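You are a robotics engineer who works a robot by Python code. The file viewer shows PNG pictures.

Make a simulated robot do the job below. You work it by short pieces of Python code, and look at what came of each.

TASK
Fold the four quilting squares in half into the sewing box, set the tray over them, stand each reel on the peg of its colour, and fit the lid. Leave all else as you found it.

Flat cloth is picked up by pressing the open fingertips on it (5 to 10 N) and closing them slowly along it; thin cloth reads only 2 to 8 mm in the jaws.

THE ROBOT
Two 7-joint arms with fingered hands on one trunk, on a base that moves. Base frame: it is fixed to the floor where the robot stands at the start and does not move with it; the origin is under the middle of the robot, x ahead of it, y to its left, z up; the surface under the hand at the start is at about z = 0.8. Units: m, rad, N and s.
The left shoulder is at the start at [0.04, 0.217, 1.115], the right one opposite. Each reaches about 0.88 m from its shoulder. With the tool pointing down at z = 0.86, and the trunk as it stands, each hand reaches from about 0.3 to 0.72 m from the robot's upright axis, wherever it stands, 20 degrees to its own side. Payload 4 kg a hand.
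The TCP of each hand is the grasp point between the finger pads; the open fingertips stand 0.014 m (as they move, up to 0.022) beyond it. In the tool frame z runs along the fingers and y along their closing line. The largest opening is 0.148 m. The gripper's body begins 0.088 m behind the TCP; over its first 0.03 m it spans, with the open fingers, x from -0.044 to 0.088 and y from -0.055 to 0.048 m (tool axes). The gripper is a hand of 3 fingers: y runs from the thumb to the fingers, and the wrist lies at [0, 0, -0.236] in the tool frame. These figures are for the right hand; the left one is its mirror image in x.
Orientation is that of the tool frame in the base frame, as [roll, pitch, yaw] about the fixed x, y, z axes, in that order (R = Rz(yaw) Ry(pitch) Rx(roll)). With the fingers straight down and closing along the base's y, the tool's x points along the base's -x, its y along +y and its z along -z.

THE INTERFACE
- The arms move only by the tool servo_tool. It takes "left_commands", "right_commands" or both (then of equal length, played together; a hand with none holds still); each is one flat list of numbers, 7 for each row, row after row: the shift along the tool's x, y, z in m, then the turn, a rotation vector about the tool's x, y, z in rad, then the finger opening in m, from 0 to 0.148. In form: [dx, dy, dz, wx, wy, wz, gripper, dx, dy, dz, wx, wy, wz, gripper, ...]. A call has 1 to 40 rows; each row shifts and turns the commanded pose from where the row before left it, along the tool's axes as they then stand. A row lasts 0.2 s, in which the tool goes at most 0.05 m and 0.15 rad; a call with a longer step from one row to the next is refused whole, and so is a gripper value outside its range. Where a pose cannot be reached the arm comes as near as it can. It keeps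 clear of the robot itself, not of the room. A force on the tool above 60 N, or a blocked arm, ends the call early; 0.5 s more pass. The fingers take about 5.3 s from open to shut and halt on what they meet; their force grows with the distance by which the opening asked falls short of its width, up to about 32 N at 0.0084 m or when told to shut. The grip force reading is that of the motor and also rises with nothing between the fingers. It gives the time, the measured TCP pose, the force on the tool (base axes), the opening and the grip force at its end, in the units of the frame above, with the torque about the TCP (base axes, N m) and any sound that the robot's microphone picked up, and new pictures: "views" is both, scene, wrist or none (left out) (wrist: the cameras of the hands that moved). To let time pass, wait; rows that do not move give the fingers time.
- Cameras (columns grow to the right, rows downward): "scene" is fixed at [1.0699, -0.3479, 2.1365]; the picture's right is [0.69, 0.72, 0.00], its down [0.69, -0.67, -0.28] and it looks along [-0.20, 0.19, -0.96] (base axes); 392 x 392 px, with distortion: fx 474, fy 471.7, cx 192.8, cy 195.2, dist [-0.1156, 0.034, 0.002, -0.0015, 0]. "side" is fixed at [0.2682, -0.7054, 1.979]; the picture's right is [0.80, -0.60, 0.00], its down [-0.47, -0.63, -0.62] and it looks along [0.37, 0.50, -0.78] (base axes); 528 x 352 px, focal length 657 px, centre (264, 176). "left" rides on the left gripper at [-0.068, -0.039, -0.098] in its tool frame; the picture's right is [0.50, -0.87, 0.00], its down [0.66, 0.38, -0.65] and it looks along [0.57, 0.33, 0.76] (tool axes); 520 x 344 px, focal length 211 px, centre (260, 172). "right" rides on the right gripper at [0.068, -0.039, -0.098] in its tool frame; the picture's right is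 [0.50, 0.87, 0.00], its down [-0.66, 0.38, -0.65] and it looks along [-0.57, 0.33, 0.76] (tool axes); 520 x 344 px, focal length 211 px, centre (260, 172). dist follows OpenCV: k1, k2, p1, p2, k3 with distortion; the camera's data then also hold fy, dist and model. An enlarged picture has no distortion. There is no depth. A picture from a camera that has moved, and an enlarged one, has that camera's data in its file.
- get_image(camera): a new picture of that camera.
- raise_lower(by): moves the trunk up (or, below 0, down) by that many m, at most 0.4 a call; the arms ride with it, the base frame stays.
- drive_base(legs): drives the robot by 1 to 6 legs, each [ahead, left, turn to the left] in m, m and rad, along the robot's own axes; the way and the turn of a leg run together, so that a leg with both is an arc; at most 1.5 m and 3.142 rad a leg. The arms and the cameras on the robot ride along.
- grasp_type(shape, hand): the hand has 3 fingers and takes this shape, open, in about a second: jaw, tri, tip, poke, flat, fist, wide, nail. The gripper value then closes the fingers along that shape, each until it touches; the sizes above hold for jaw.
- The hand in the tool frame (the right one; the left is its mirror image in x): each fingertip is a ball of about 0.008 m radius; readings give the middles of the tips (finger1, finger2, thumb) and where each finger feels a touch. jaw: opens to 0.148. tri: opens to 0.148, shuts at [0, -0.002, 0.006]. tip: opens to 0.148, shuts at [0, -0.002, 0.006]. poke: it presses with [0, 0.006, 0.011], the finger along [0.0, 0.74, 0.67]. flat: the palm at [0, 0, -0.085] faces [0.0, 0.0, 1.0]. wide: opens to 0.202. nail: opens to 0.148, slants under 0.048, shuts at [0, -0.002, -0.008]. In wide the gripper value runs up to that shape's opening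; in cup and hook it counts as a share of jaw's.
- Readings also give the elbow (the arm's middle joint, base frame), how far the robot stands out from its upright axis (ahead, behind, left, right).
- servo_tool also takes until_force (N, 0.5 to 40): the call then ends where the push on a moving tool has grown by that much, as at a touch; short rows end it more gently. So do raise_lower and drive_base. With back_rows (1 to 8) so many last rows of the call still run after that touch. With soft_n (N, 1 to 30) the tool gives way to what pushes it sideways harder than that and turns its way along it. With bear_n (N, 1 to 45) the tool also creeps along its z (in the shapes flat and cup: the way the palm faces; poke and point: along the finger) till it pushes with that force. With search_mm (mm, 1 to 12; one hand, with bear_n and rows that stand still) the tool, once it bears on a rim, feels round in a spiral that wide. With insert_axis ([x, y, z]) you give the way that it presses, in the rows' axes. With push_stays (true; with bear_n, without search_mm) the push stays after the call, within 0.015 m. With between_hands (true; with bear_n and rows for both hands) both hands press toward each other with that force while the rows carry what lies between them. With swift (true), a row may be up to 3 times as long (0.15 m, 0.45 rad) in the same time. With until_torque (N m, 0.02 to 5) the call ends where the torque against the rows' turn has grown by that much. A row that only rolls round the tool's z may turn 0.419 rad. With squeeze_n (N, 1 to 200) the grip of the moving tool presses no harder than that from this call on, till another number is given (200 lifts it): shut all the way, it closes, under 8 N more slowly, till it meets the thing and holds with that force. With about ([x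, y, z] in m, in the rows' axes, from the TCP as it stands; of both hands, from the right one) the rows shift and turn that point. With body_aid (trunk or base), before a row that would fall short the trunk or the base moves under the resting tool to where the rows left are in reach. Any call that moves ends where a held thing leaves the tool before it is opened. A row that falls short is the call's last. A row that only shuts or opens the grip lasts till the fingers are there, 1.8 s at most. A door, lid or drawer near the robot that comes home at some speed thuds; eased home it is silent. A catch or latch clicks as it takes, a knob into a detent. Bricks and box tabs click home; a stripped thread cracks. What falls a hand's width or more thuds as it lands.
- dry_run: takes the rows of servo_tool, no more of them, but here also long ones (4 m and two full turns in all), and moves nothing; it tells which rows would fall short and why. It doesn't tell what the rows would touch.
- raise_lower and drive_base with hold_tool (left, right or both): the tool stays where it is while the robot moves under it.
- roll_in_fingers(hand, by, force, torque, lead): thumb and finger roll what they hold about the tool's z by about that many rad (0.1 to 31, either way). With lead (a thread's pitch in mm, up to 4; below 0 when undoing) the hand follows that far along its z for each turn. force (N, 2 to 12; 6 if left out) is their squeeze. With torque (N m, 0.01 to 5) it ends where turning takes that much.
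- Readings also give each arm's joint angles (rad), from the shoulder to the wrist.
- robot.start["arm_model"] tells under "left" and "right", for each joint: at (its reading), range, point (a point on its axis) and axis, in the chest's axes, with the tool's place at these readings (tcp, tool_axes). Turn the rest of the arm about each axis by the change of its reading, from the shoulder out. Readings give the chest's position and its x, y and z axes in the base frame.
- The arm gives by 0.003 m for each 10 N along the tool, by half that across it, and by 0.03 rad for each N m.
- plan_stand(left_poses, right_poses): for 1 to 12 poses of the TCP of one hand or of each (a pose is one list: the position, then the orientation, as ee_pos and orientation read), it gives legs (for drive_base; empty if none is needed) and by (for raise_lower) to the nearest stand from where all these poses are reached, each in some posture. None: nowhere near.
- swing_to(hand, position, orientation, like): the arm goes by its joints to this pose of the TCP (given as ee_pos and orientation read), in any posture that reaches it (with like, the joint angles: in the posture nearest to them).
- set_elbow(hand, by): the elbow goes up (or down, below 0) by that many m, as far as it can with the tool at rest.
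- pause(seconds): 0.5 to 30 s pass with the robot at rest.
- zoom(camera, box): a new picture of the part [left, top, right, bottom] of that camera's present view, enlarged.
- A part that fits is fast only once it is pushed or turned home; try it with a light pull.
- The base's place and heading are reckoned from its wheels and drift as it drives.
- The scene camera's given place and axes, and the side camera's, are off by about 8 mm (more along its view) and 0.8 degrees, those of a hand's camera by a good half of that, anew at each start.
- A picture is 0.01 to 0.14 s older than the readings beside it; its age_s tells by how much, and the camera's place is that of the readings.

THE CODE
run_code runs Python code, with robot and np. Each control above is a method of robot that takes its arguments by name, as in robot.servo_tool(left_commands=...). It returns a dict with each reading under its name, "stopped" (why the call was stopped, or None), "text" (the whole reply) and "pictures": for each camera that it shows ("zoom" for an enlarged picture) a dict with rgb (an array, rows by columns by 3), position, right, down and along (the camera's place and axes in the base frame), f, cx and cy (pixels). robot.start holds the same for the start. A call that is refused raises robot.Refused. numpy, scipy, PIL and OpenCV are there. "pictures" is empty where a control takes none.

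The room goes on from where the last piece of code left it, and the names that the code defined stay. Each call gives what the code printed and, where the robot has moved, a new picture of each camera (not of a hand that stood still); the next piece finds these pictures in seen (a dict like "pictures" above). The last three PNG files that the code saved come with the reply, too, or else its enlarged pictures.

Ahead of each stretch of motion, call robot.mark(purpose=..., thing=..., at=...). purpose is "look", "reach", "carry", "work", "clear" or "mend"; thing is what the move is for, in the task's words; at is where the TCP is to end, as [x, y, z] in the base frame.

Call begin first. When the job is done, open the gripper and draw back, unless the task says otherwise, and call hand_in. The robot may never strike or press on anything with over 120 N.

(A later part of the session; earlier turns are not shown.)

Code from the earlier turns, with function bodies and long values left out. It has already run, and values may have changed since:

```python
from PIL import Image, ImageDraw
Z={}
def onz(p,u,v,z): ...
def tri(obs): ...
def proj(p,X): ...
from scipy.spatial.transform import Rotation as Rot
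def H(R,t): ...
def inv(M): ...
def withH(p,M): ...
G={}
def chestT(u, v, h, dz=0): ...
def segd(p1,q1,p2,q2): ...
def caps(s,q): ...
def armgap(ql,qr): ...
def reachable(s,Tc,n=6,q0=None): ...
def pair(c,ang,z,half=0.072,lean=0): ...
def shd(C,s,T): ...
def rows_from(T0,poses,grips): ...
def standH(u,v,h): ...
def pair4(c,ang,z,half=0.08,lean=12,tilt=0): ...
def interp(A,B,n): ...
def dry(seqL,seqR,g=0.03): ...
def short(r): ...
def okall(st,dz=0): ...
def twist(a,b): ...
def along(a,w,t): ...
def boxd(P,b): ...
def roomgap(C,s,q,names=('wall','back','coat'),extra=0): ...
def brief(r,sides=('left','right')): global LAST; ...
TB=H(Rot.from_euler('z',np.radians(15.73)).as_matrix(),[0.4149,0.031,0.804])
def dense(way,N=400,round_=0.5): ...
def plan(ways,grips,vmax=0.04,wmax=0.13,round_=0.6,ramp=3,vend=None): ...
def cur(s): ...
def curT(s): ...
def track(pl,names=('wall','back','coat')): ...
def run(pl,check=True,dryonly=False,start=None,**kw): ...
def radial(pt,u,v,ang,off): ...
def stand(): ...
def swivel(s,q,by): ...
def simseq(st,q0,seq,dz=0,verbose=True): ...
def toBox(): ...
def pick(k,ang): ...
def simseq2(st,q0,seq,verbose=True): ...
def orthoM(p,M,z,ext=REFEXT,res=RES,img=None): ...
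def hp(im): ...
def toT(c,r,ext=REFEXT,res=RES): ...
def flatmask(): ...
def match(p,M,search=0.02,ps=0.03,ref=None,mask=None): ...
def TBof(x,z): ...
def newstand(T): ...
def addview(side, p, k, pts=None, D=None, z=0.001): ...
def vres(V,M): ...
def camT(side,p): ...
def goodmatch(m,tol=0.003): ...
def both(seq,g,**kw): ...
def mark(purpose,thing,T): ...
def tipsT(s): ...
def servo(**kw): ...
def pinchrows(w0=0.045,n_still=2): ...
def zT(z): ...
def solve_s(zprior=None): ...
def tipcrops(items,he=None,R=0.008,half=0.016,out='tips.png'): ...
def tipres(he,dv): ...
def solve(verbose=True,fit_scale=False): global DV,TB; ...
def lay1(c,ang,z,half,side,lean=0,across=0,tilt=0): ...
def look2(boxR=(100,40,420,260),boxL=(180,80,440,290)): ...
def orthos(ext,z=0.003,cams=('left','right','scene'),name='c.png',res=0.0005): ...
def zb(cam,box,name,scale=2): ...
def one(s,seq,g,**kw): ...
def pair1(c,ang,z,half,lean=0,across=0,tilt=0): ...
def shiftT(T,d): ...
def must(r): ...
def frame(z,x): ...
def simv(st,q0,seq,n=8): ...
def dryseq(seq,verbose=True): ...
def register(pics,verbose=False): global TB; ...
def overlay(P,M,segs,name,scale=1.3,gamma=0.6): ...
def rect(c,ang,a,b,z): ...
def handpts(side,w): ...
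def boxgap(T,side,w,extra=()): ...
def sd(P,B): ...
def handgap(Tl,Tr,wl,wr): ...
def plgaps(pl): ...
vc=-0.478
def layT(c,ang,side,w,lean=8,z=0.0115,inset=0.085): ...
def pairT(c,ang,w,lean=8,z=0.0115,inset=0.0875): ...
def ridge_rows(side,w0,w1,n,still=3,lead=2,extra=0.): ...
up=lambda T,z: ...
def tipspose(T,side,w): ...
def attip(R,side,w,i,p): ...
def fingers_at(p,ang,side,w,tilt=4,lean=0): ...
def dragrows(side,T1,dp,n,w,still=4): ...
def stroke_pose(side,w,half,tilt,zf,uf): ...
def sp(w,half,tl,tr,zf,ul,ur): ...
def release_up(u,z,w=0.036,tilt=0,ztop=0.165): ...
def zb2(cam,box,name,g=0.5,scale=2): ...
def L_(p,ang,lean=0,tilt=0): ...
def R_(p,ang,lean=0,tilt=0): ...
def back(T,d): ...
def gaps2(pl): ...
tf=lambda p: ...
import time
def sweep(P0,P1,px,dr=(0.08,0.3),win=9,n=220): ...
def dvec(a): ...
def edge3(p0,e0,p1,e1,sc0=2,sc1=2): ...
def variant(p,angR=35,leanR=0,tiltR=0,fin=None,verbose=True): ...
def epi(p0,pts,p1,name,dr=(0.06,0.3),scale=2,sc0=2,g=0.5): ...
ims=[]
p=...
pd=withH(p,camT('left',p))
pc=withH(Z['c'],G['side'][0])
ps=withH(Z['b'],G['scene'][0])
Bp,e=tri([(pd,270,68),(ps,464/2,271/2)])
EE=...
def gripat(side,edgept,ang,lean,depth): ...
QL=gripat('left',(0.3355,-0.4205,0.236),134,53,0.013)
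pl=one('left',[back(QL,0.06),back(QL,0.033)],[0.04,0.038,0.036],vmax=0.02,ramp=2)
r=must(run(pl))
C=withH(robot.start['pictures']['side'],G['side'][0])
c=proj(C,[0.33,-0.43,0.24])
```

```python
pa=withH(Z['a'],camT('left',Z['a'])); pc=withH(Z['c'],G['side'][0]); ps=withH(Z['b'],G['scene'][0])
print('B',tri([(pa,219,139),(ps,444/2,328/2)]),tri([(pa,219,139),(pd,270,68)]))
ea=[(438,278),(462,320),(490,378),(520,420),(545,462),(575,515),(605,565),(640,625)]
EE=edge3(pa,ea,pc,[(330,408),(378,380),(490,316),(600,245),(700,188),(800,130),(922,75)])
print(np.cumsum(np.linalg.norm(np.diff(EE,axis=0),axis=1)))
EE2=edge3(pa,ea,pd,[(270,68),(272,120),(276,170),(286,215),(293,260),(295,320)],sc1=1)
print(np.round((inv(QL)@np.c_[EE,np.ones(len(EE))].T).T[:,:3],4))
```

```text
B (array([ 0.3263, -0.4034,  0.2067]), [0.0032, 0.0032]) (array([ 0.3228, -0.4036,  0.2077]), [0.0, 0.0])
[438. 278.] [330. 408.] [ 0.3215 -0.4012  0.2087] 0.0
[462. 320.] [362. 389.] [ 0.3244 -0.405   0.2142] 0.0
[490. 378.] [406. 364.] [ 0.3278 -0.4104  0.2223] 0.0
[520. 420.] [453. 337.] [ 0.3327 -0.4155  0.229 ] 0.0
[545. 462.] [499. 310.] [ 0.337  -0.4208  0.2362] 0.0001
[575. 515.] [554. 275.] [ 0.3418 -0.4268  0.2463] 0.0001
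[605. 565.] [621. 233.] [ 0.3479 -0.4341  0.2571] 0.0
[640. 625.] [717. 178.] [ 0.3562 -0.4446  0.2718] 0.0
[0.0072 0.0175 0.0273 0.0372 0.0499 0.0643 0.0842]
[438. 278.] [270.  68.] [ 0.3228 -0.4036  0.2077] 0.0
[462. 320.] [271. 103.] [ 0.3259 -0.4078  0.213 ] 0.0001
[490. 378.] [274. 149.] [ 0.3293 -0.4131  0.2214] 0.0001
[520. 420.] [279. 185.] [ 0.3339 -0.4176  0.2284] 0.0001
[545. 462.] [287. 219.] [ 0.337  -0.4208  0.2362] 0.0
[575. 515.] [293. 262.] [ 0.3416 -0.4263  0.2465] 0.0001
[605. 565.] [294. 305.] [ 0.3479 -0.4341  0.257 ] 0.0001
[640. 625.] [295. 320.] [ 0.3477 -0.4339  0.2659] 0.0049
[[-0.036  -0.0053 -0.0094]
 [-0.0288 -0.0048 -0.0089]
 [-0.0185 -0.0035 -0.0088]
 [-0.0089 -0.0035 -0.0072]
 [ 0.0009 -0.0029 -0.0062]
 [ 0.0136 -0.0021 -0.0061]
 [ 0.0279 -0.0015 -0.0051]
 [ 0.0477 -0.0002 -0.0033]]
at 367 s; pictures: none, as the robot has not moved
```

```python
QL=back(QL,-0.001)
pl=one('left',[back(QL,0.012),QL],[0.036,0.032,0.024],vmax=0.012,ramp=2)
pl={'left':(pl['left'][0]+[pl['left'][0][-1]]*2,pl['left'][1]+[0.018,0.0])}
mark('reach','pink quilting square',QL)
r=must(run(pl,squeeze_n=15))
zb2('left',[160,60,360,200],'a',scale=2)
C=withH(robot.start['pictures']['side'],G['side'][0]); c=proj(C,[0.34,-0.45,0.24]); zb2('side',[c[0]-60,c[1]-40,c[0]+60,c[1]+40],'c',scale=2)
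```

```text
6 rows
t 370.5 stopped: None | robot [0.8848, -0.801, 1.099]
  left pos [ 0.8708 -0.2934  1.0305] F [-0.9, -0.2, -0.4] T [-0.06, -0.13, 0.11] w 0.0 gf 14.9 q [1.204, 1.11, -0.838, 1.74, -1.443, 1.773, 0.075] elb [0.507, -0.363, 1.066]
  >> left joints allow a turn about the tool's z of: [2.967, -2.967]
  >> stops so far: 1
at 371 s; pictures: scene, left, side, a.png, c.png
```

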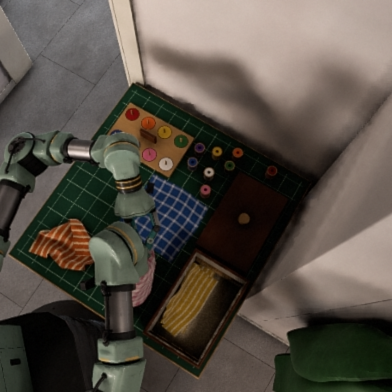

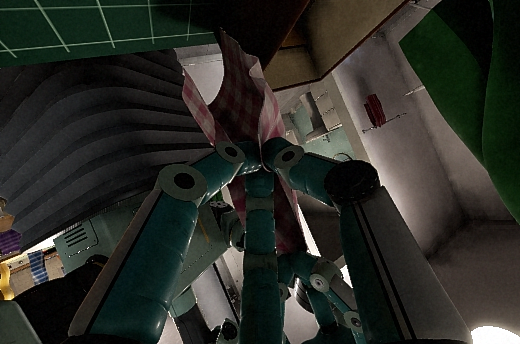

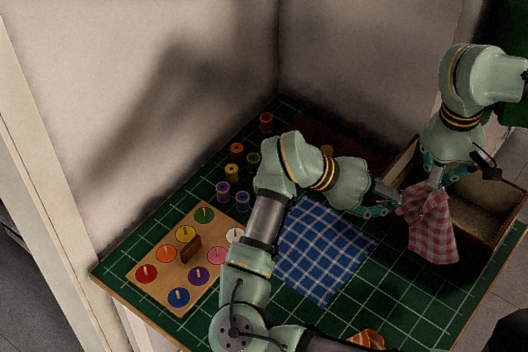

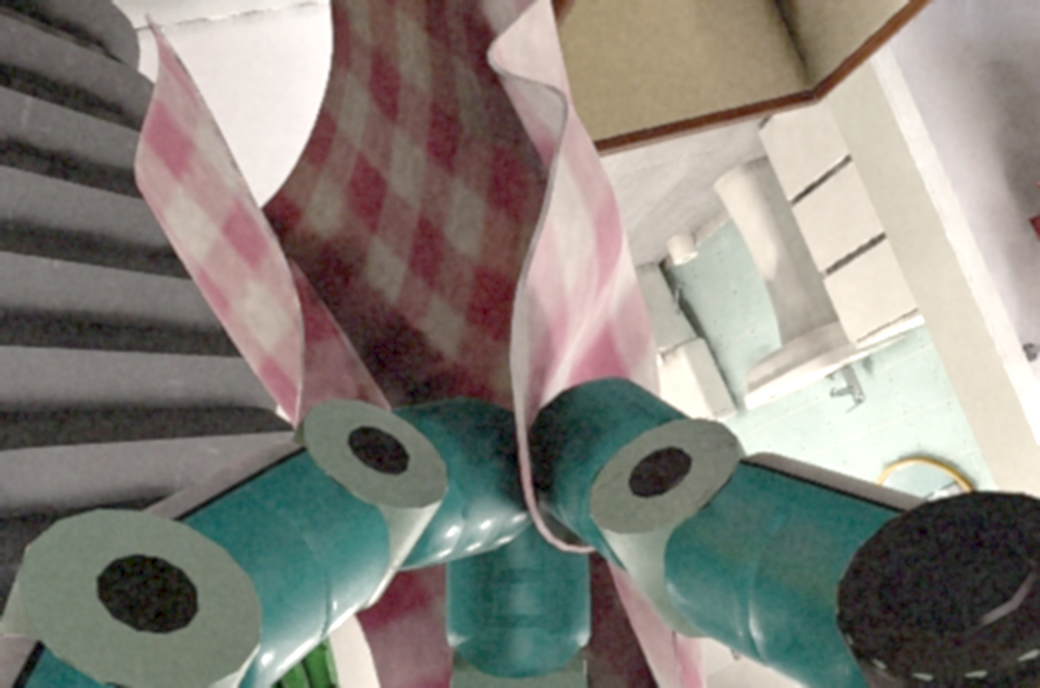

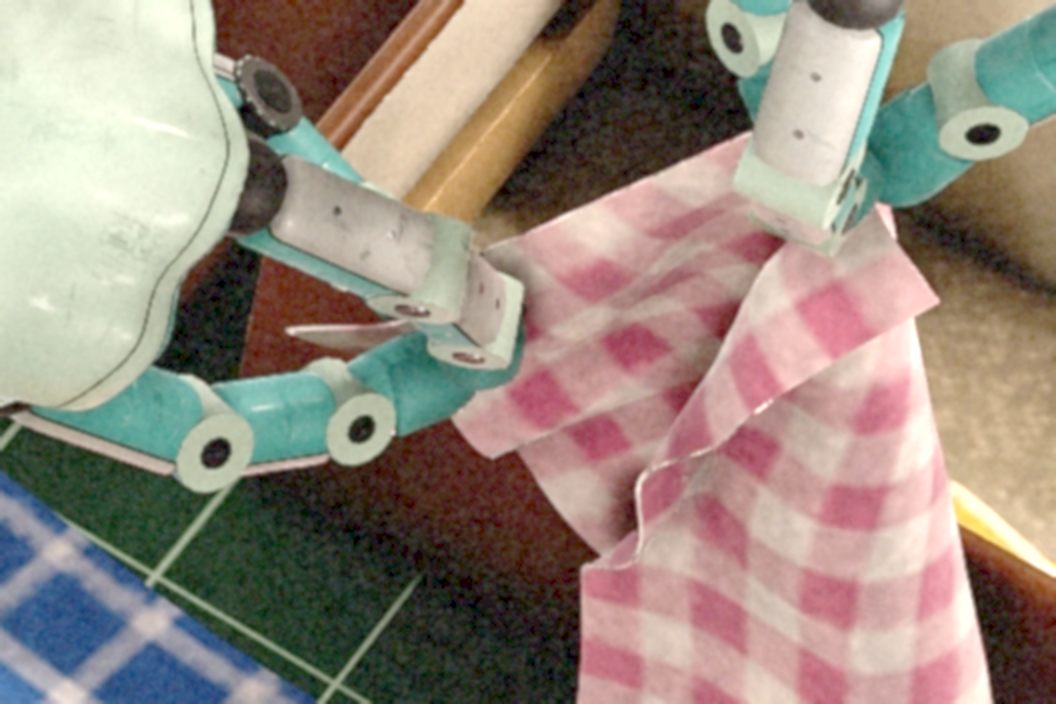

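```python
P1=pair1((0.365,-0.478),105,0.325,0.060,7)
mid=(interp(curT('left'),P1[0],2)[0],interp(curT('right'),P1[1],2)[0])
d=mid[0][:3,3]-mid[1][:3,3]; print(np.linalg.norm(d)); mid[0][:3,3]=mid[1][:3,3]+d/np.linalg.norm(d)*0.114
pl=both([mid,P1],0.0,vmax=0.02,wmax=0.1)
print([round(np.linalg.norm((a@[0,0,0.006,1]-b@[0,0,0.006,1])),3) for a,b in zip(pl['left'][0],pl['right'][0])])
ag,hg,bg=gaps2(pl); assert hg>0.005 and ag>-0.008
mark('carry','pink quilting square',P1[0])
r=must(run(pl))
C=withH(robot.start['pictures']['side'],G['side'][0]); c=proj(C,[0.365,-0.478,0.24]); zb2('side',[c[0]-85,c[1]-57,c[0]+85,c[1]+57],'c',scale=2)
zb2('left',[130,0,390,200],'a',scale=1.5); zb2('right',[130,0,390,200],'b',scale=1.5)
```

```text
0.10384865030160537
[np.float64(0.107), np.float64(0.106), np.float64(0.106), np.float64(0.106), np.float64(0.106), np.float64(0.108), np.float64(0.109), np.float64(0.11), np.float64(0.11), np.float64(0.111), np.float64(0.112), np.float64(0.114), np.float64(0.116), np.float64(0.118), np.float64(0.119)]
arm gap 0.013 hand gap 0.0323 box {'left': (0.1354, '-u'), 'right': (0.1984, '-u')} room {'left': {'coat': 0.334, 'back': 0.228, 'wall': 0.255}, 'right': {'coat': 0.149, 'back': 0.24, 'wall': 0.449}} rows 15
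15 rows
t 374.5 stopped: None | robot [0.8848, -0.801, 1.099]
  left pos [ 0.8793 -0.2846  1.126 ] F [0.2, 0.6, -0.4] T [-0.1, 0.03, 0.0] w 0.0 gf 14.5 q [2.037, 0.757, -1.47, 1.597, -2.053, 2.487, -0.555] elb [0.62, -0.335, 1.245]
  right pos [ 0.9411 -0.3873  1.1258] F [0.4, 0.5, 0.1] T [-0.08, 0.06, 0.03] w 0.0086 gf 15.2 q [1.929, -0.119, -1.175, 1.429, 2.693, -2.354, -0.047] elb [1.183, -0.534, 1.251]
  >> left joints allow a turn about the tool's z of: [2.443, -3.84]
  >> right joints allow a turn about the tool's z of: [3.665, -3.316]
  >> stops so far: 1
at 375 s; pictures: scene, right, left, side, c.png, a.png, b.png
```

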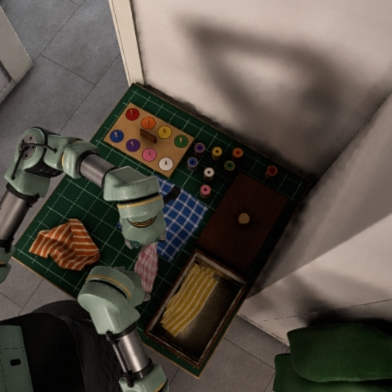

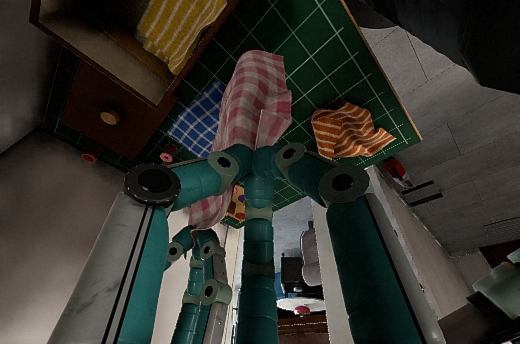

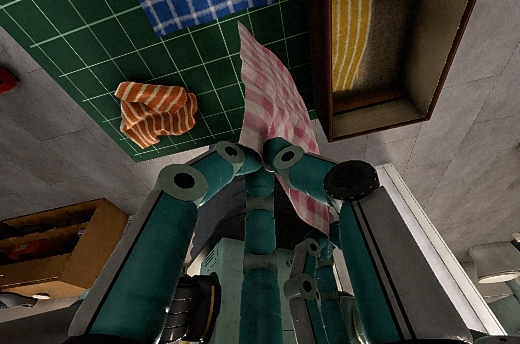

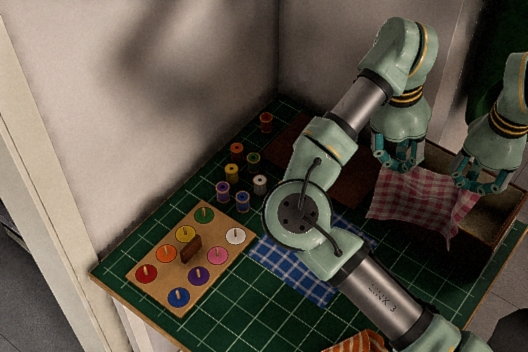

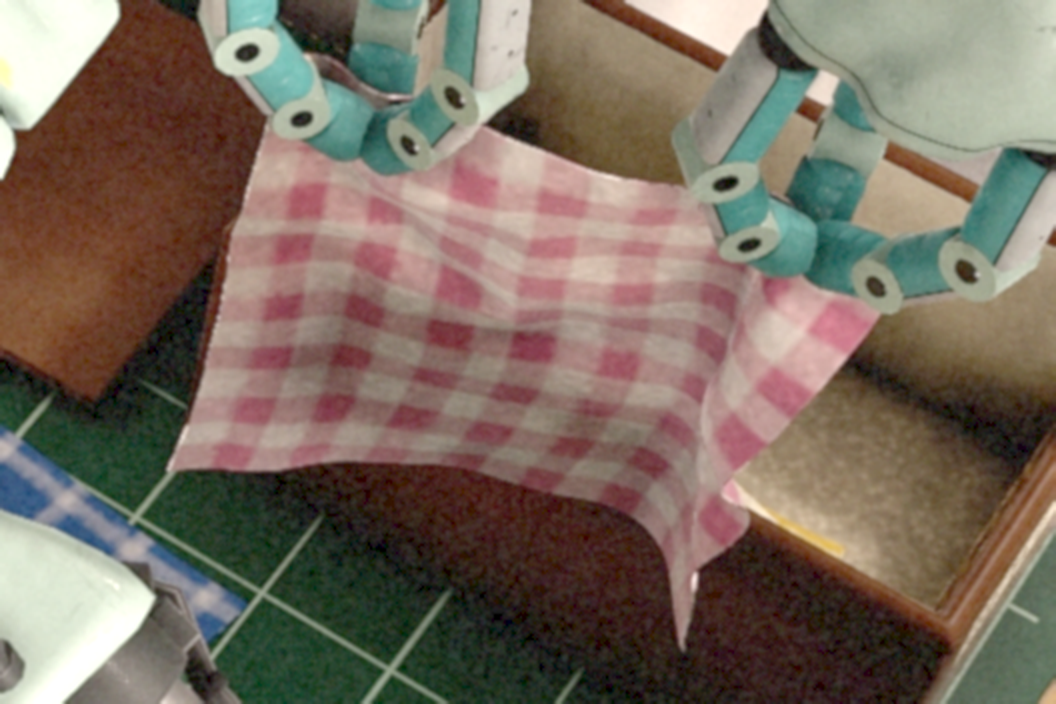

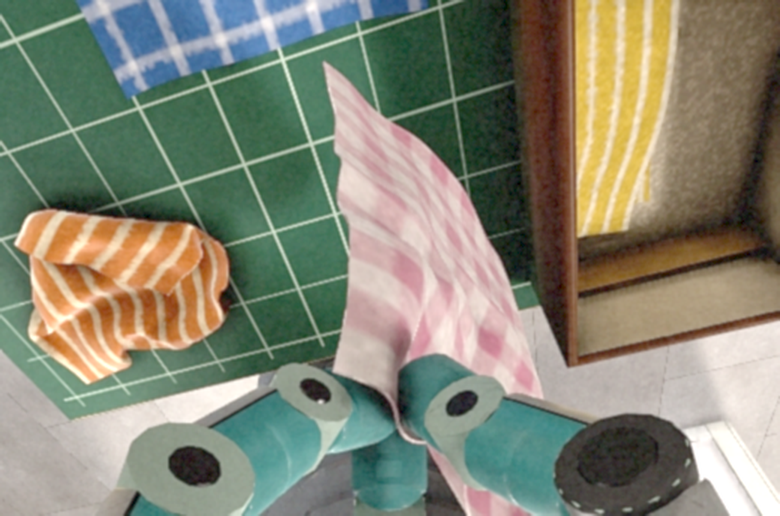

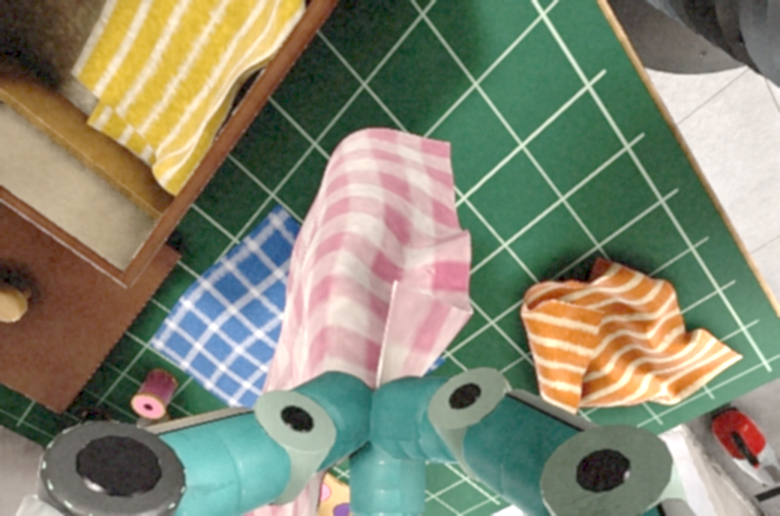

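```python
def prA(u,z,half=0.0635,lL=6,lR=0,tilt=0,v=None,yl=0,yr=0):
    v=vc if v is None else v
    a=lay1((u,v),90,z,half,'left',lL,tilt=tilt); b=lay1((u,v),90,z,half,'right',lR,tilt=tilt)
    rz=lambda d:H(Rot.from_euler('z',-d,degrees=True).as_matrix(),[0,0,0])
    return (a@rz(yl),b@rz(yr))
P2=prA(0.505,0.335)
pl=both([P2],0.0,vmax=0.02,wmax=0.1)
ag,hg,bg=gaps2(pl); print([round(np.linalg.norm((a@[0,0,0.006,1]-b@[0,0,0.006,1])),3) for a,b in zip(pl['left'][0],pl['right'][0])])
for z in (0.15,0.1,0.05,0.04): 
    P=prA(0.495,z); print(z,boxgap(P[0],'left',0),boxgap(P[1],'right',0),handgap(*P,0,0))
mark('carry','pink quilting square',P2[0])
r=must(run(pl))
def look3(u=0.5,z=0.22):
    C=withH(robot.start['pictures']['side'],G['side'][0]); c=proj(C,[u,-0.478,z]); x=min(c[0],528-85); zb2('side',[x-85,c[1]-57,x+85,c[1]+57],'c',scale=2)
    zb2('left',[130,0,390,200],'a',scale=1.8); zb2('right',[130,0,390,200],'b',scale=1.8)
look3()
```

```text
arm gap 0.004 hand gap 0.0342 box {'left': (0.08, 'back'), 'right': (0.1603, 'back')} room {'left': {'coat': 0.166, 'back': 0.064, 'wall': 0.351}, 'right': {'coat': 0.142, 'back': 0.139, 'wall': 0.499}} rows 10
[np.float64(0.119), np.float64(0.119), np.float64(0.12), np.float64(0.12), np.float64(0.121), np.float64(0.122), np.float64(0.124), np.float64(0.125), np.float64(0.126), np.float64(0.126)]
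0.15 (0.039, '-u') (0.0399, '-u') 0.0356
0.1 (0.0143, '+v') (0.0185, '-v') 0.0356
0.05 (0.0047, '+v') (0.0093, '-v') 0.0356
0.04 (0.0039, '+v') (0.0093, '-v') 0.0356
10 rows
t 378.8 stopped: None | robot [0.8848, -0.801, 1.099]
  left pos [ 1.0279 -0.2366  1.1348] F [0.5, -0.2, 0.4] T [-0.05, 0.06, 0.01] w 0.0 gf 15.3 q [2.056, 0.279, -1.662, 0.939, -2.037, 2.421, -1.025] elb [0.79, -0.349, 1.279]
  right pos [ 1.0626 -0.3588  1.135 ] F [-0.1, 1.0, -1.0] T [-0.1, 0.0, 0.02] w 0.0085 gf 14.8 q [2.019, 0.044, -1.395, 1.236, 2.854, -2.407, -0.115] elb [1.231, -0.565, 1.277]
  >> left joints allow a turn about the tool's z of: [1.92, -4.363]
  >> right joints allow a turn about the tool's z of: [3.316, -2.967]
  >> stops so far: 1
at 380 s; pictures: scene, right, left, side, c.png, a.png, b.png
```

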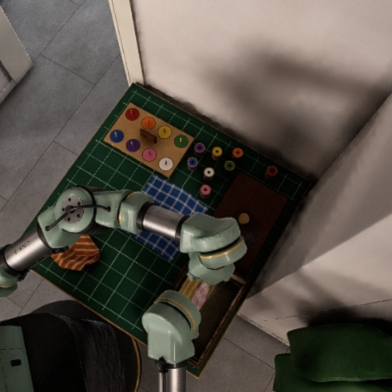

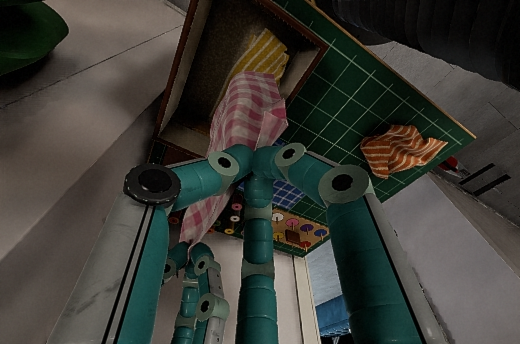

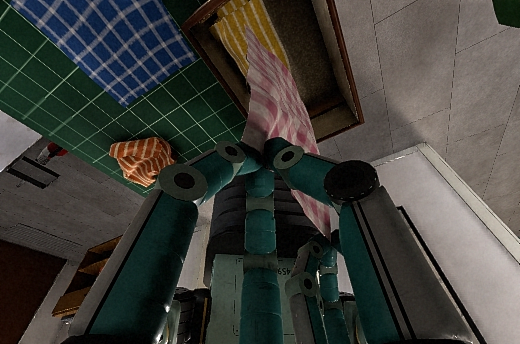

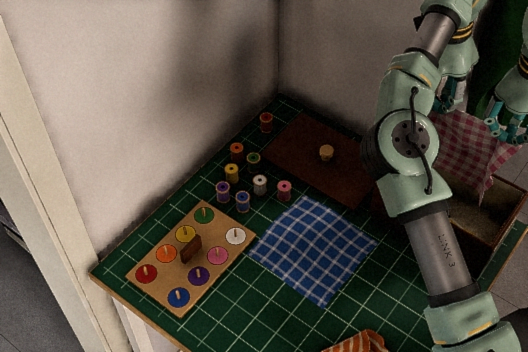

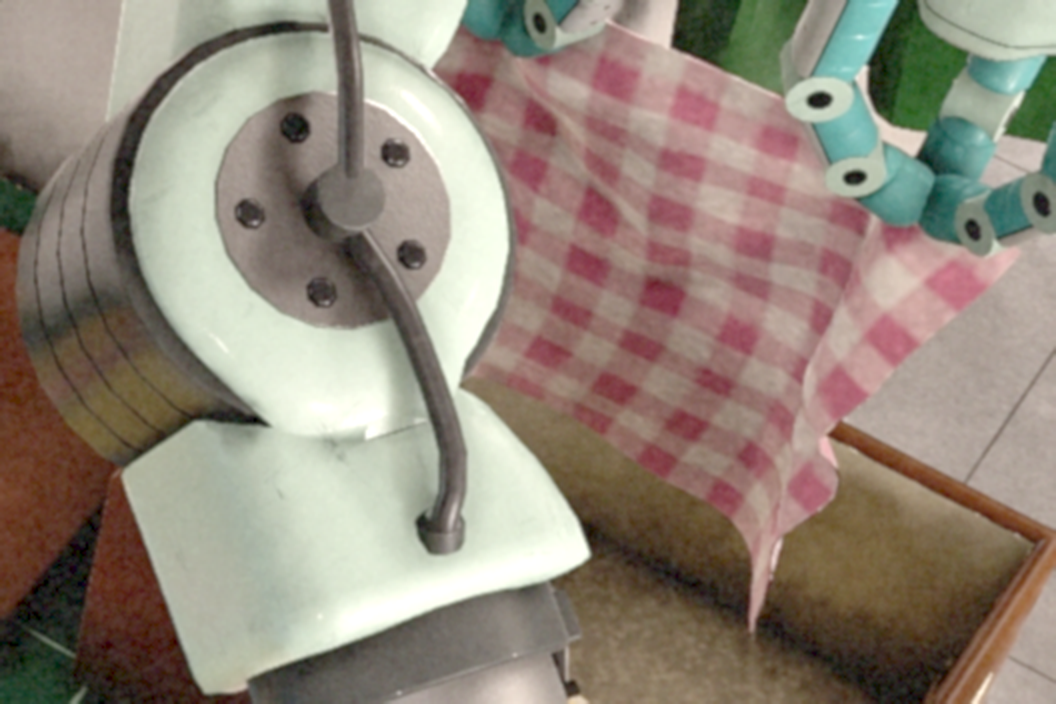

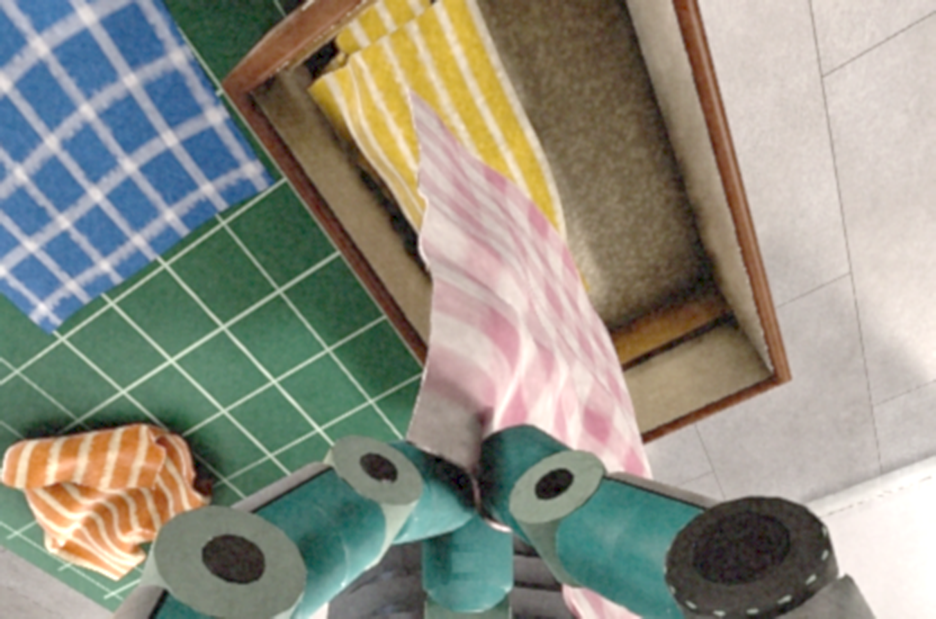

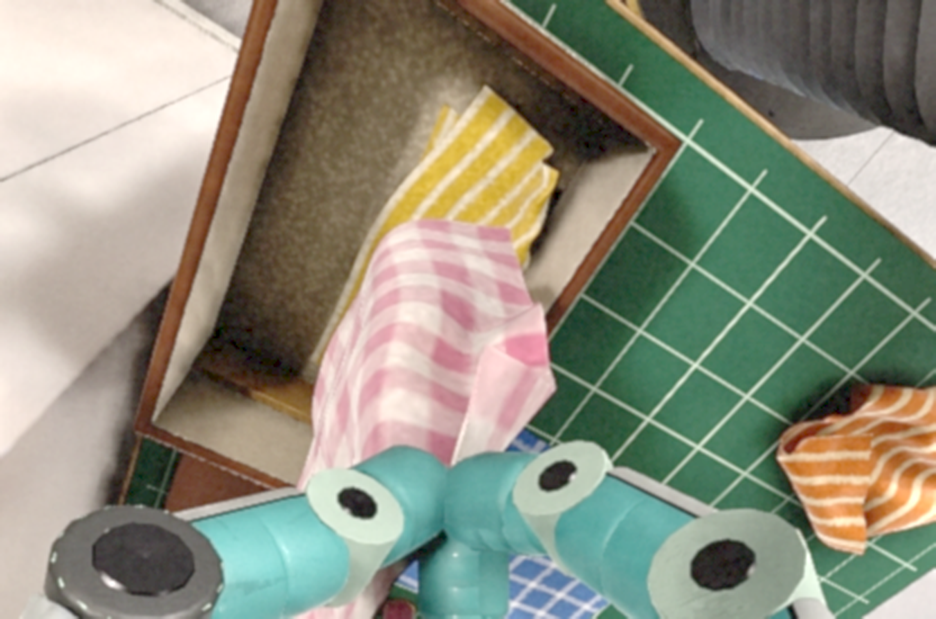

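```python
pb=withH(Z['b'],camT('right',Z['b'])); pa=withH(Z['a'],camT('left',Z['a'])); pc=withH(Z['c'],G['side'][0])
print('D',tri([(pb,508/1.8,228/1.8),(pc,752/2,632/2)]))
print('A',tri([(pb,480/1.8,345/1.8),(pc,1020/2,250/2)]))
print('kink',tri([(pb,545/1.8,305/1.8),(pc,835/2,495/2)]),tri([(pb,555/1.8,385/1.8),(pc,828/2,435/2)]))
EE=edge3(pb,[(508,228),(470,222),(440,219),(410,222),(388,235),(372,265)],pc,[(752,632),(750,570),(742,530),(720,508),(670,480),(600,432),(540,400),(470,378)],sc0=1.8)
EE=edge3(pa,[(410,88),(440,125),(470,158),(510,180),(545,215),(570,250)],pc,[(742,530),(720,508),(670,480),(600,432),(540,400),(470,378),(380,350)],sc0=1.8)
for z in (0.13,0.14,0.15): print(onz(pa,410/1.8,88/1.8,z))
```

```text
D (array([ 0.4907, -0.5478,  0.1424]), [0.001, 0.001])
A (array([ 0.5172, -0.5676,  0.3153]), [0.0004, 0.0004])
kink (array([ 0.4842, -0.5538,  0.2255]), [0.0002, 0.0002]) (array([ 0.4774, -0.5454,  0.2558]), [0.0012, 0.0012])
[508. 228.] [752. 632.] [ 0.4907 -0.5478  0.1424] 0.001
[470. 222.] [751. 606.] [ 0.5045 -0.5415  0.1365] 0.0
[440. 219.] [750. 578.] [ 0.5157 -0.5359  0.135 ] 0.0001
[410. 222.] [745. 545.] [ 0.526  -0.5288  0.1355] 0.0001
[388. 235.] [729. 517.] [ 0.5318 -0.52    0.137 ] 0.0001
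[372. 265.] [691. 492.] [ 0.5325 -0.5058  0.1384] 0.0001
[410.  88.] [380. 350.] [ 0.5112 -0.3913  0.1476] 0.01
[440. 125.] [380. 350.] [ 0.5119 -0.3988  0.1508] 0.0027
[470. 158.] [410. 359.] [ 0.5148 -0.4109  0.1519] 0.0001
[510. 180.] [462. 376.] [ 0.5237 -0.4267  0.1466] 0.0002
[545. 215.] [525. 395.] [ 0.5299 -0.4463  0.145 ] 0.0001
[570. 250.] [580. 421.] [ 0.5328 -0.4652  0.1432] 0.0001
[ 0.5049 -0.3848  0.13  ]
[ 0.5062 -0.3832  0.14  ]
[ 0.5076 -0.3816  0.15  ]
at 380 s; pictures: none, as the robot has not moved
```

```python
A=prA(0.471,0.228,lL=5,lR=1)
p1=both([prA(0.478,0.29,lL=5.5,lR=0.5),A],0.0,vmax=0.018,wmax=0.1,ramp=3)
W=[prA(0.472,0.222,lL=5,lR=1),prA(0.50,0.204,lL=5,lR=1,tilt=2),prA(0.527,0.181,lL=4.5,lR=1,tilt=5),prA(0.546,0.157,lL=4,lR=1,tilt=8),prA(0.554,0.140,lL=4,lR=1,tilt=10)]
pl={s:(p1[s][0]+[TB@w[i] for w in W],p1[s][1]+[0.0]*len(W)) for i,s in enumerate(('left','right'))}
ag,hg,bg=gaps2(pl); assert bg>0.003
mark('work','pink quilting square',W[-1][0])
r=must(run(pl))
def lookbox():
    zb2('left',[130,0,440,205],'a',scale=2); zb2('right',[100,0,410,205],'b',scale=2)
    C=withH(robot.start['pictures']['scene'],G['scene'][0]); c=proj(C,[0.525,-0.478,0.05]); zb2('scene',[c[0]-62,c[1]-62,c[0]+62,c[1]+62],'c',scale=2)
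lookbox()
```

```text
arm gap -0.015 hand gap 0.0347 box {'left': (0.03, '+u'), 'right': (0.03, '+u')} room {'left': {'coat': 0.153, 'back': 0.042, 'wall': 0.355}, 'right': {'coat': 0.105, 'back': 0.136, 'wall': 0.499}} rows 14
14 rows
t 383.9 stopped: None | robot [0.8848, -0.801, 1.099]
  left pos [ 1.0754 -0.2228  0.9405] F [-0.3, -0.5, -0.1] T [0.02, -0.05, 0.03] w 0.0 gf 14.7 q [1.562, 0.394, -1.354, 1.318, -2.215, 1.937, -0.538] elb [0.766, -0.303, 1.122]
  right pos [ 1.1088 -0.3444  0.9405] F [0.9, 0.6, -0.1] T [-0.06, 0.13, 0.03] w 0.0085 gf 15.5 q [1.599, 0.133, -1.419, 1.566, 2.285, -2.295, -0.079] elb [1.277, -0.546, 1.132]
  >> left joints allow a turn about the tool's z of: [2.443, -3.84]
  >> right joints allow a turn about the tool's z of: [4.014, -3.316]
  >> stops so far: 1
at 384 s; pictures: scene, right, left, side, a.png, b.png, c.png
```

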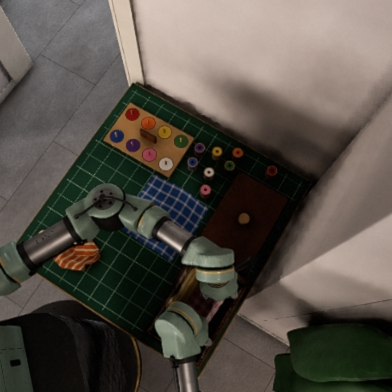

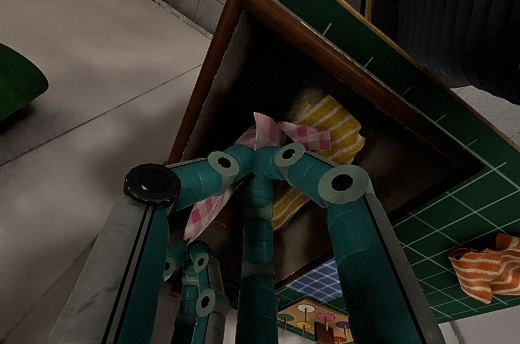

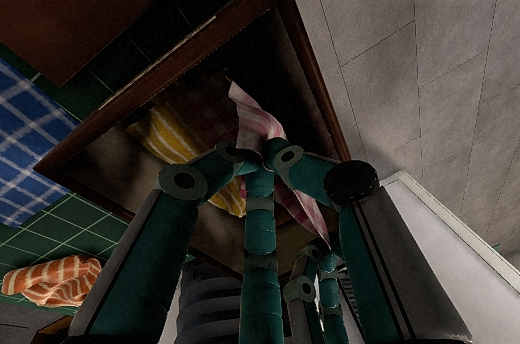

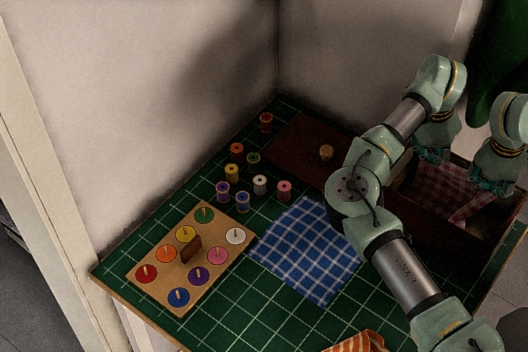

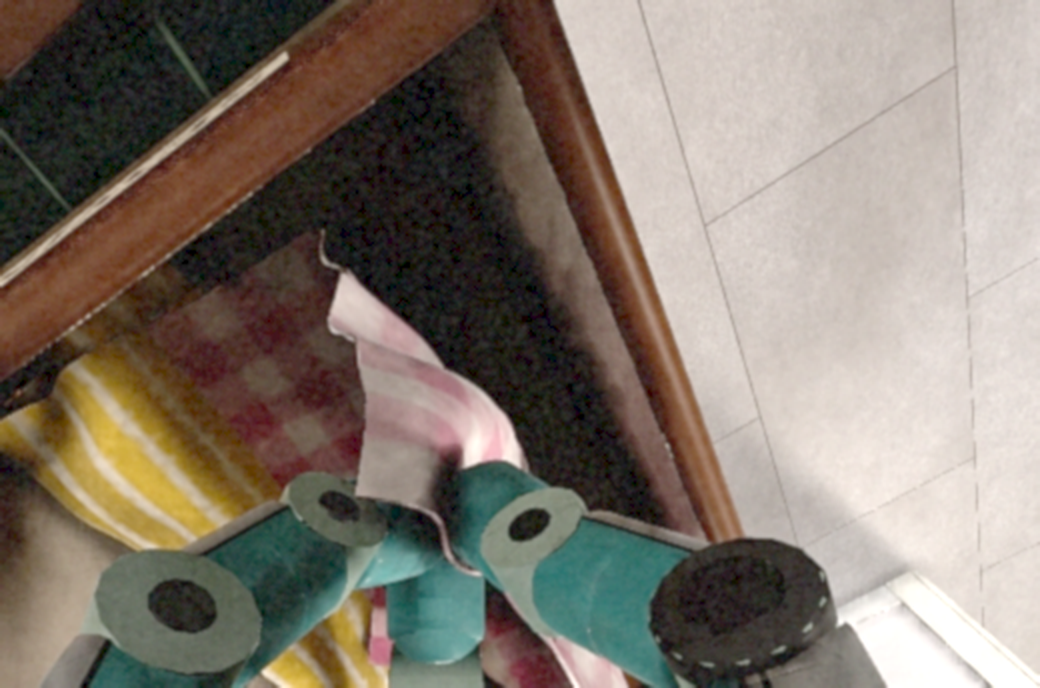

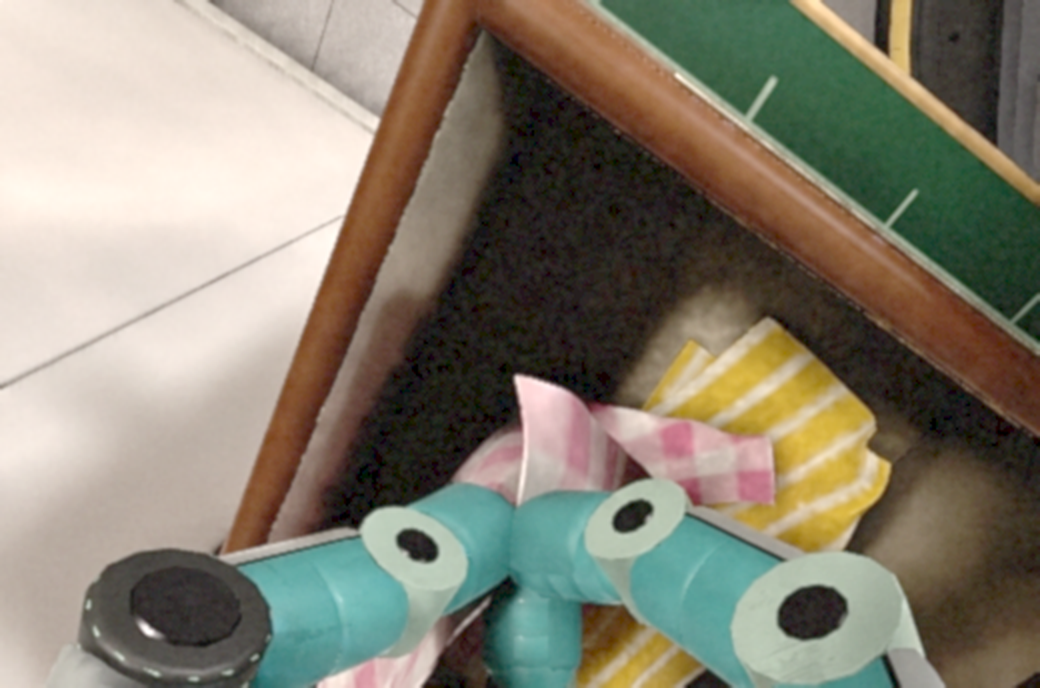

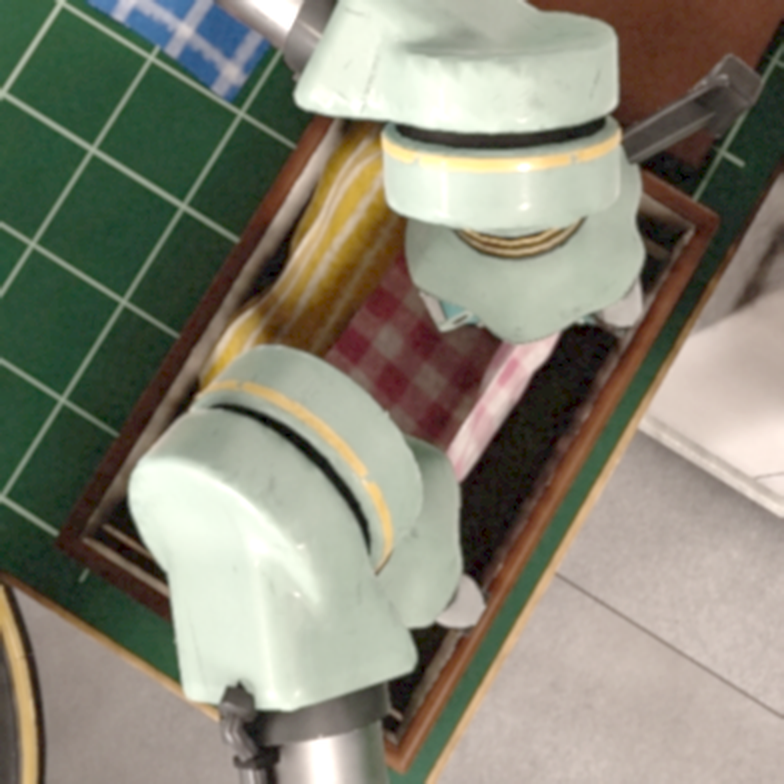

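```python
pb=withH(Z['b'],camT('right',Z['b'])); pa=withH(Z['a'],camT('left',Z['a'])); ps=withH(Z['c'],G['scene'][0])
print('C',onz(pa,75,162,0.018),'edge',onz(pa,138,242,0.018),'knee',onz(pa,160,117,0.015))
print('scene edge',onz(ps,400/2,258/2,0.018),onz(ps,328/2,355/2,0.018))
for z in (0.02,0.035,0.05): print(z,'D',onz(pb,773/2,437/2,z),onz(pb,775/2,502/2,z),onz(pb,600/2,405/2,z))
zb2('side',[420,160,520,240],'d',g=0.45,scale=2); zb2('right',[220,80,360,200],'e',g=0.4,scale=2); zb2('left',[200,130,340,250],'f',g=0.4,scale=2)
```

```text
C [ 0.5014 -0.3802  0.018 ] edge [ 0.4966 -0.4431  0.018 ] knee [ 0.5561 -0.3878  0.015 ]
scene edge [ 0.4984 -0.4255  0.018 ] [ 0.4932 -0.4793  0.018 ]
0.02 D [ 0.4902 -0.5478  0.02  ] [ 0.4738 -0.5302  0.02  ] [ 0.5418 -0.5257  0.02  ]
0.035 D [ 0.4963 -0.5521  0.035 ] [ 0.481  -0.5358  0.035 ] [ 0.5443 -0.5316  0.035 ]
0.05 D [ 0.5023 -0.5565  0.05  ] [ 0.4881 -0.5413  0.05  ] [ 0.5467 -0.5375  0.05  ]
at 384 s; pictures: d.png, e.png, f.png
```

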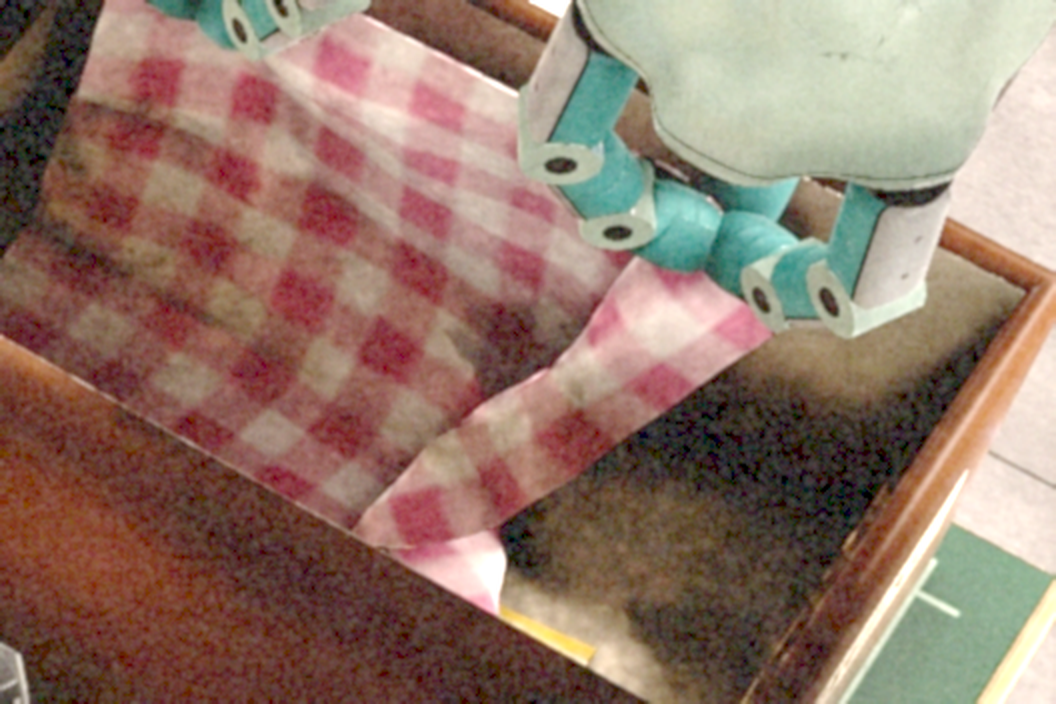

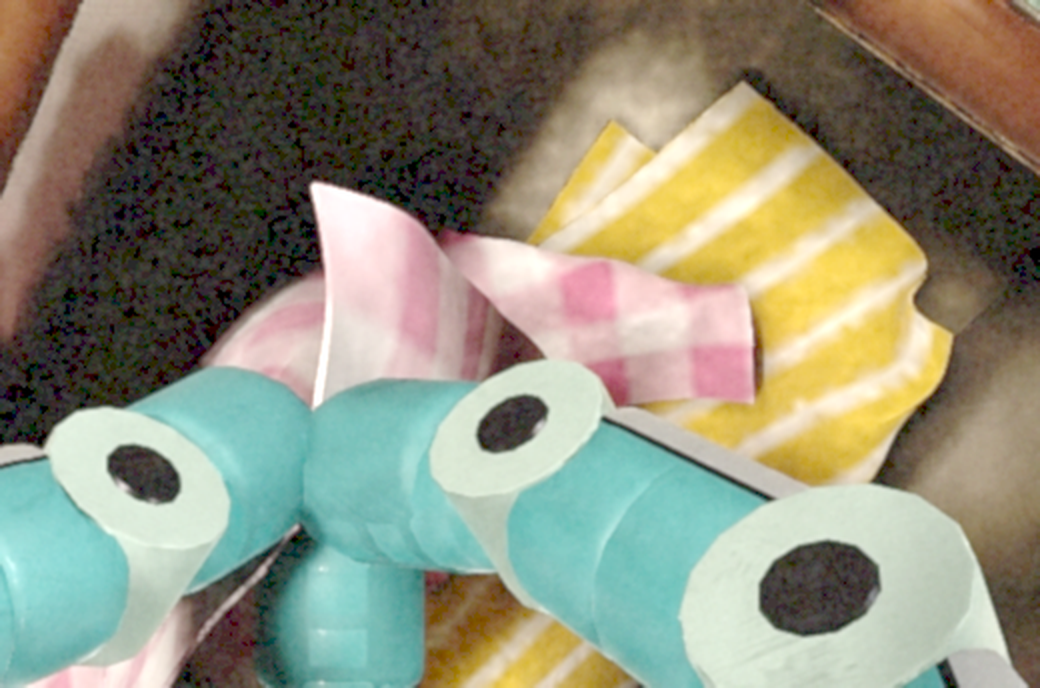

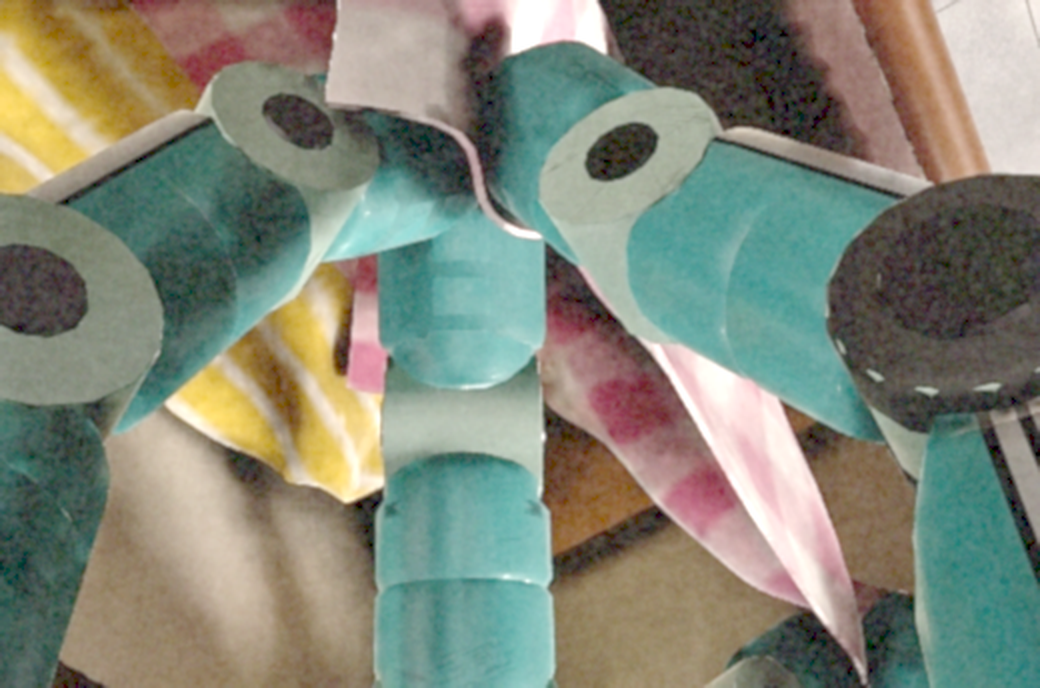

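```python
A=prA(0.543,0.245,lL=5,lR=1,v=vc-0.02)
pl=both([prA(0.535,0.19,lL=4.5,lR=1,tilt=5),prA(0.532,0.235,lL=5,lR=1,v=vc-0.008),A],0.0,vmax=0.02,wmax=0.1,ramp=3)
ag,hg,bg=gaps2(pl); assert bg>0.003
mark('mend','pink quilting square',A[0])
r=must(run(pl))
look3(0.53,0.13)
```

```text
arm gap -0.016 hand gap 0.0337 box {'left': (0.0354, '+u'), 'right': (0.0361, '+u')} room {'left': {'coat': 0.135, 'back': 0.036, 'wall': 0.357}, 'right': {'coat': 0.102, 'back': 0.133, 'wall': 0.5}} rows 8
8 rows
t 386.1 stopped: None | robot [0.8848, -0.801, 1.099]
  left pos [ 1.0696 -0.2448  1.046 ] F [0.0, -0.3, -0.3] T [-0.07, -0.01, 0.01] w 0.0 gf 14.7 q [1.847, 0.264, -1.524, 1.082, -2.105, 2.244, -0.759] elb [0.807, -0.327, 1.217]
  right pos [ 1.1041 -0.3681  1.046 ] F [-0.4, 0.6, -0.6] T [0.02, -0.03, 0.01] w 0.0085 gf 15.3 q [1.798, 0.194, -1.353, 1.518, 2.606, -2.304, -0.106] elb [1.292, -0.567, 1.205]
  >> left joints allow a turn about the tool's z of: [2.269, -4.014]
  >> right joints allow a turn about the tool's z of: [3.84, -3.316]
  >> stops so far: 1
at 387 s; pictures: scene, right, left, side, c.png, a.png, b.png
```

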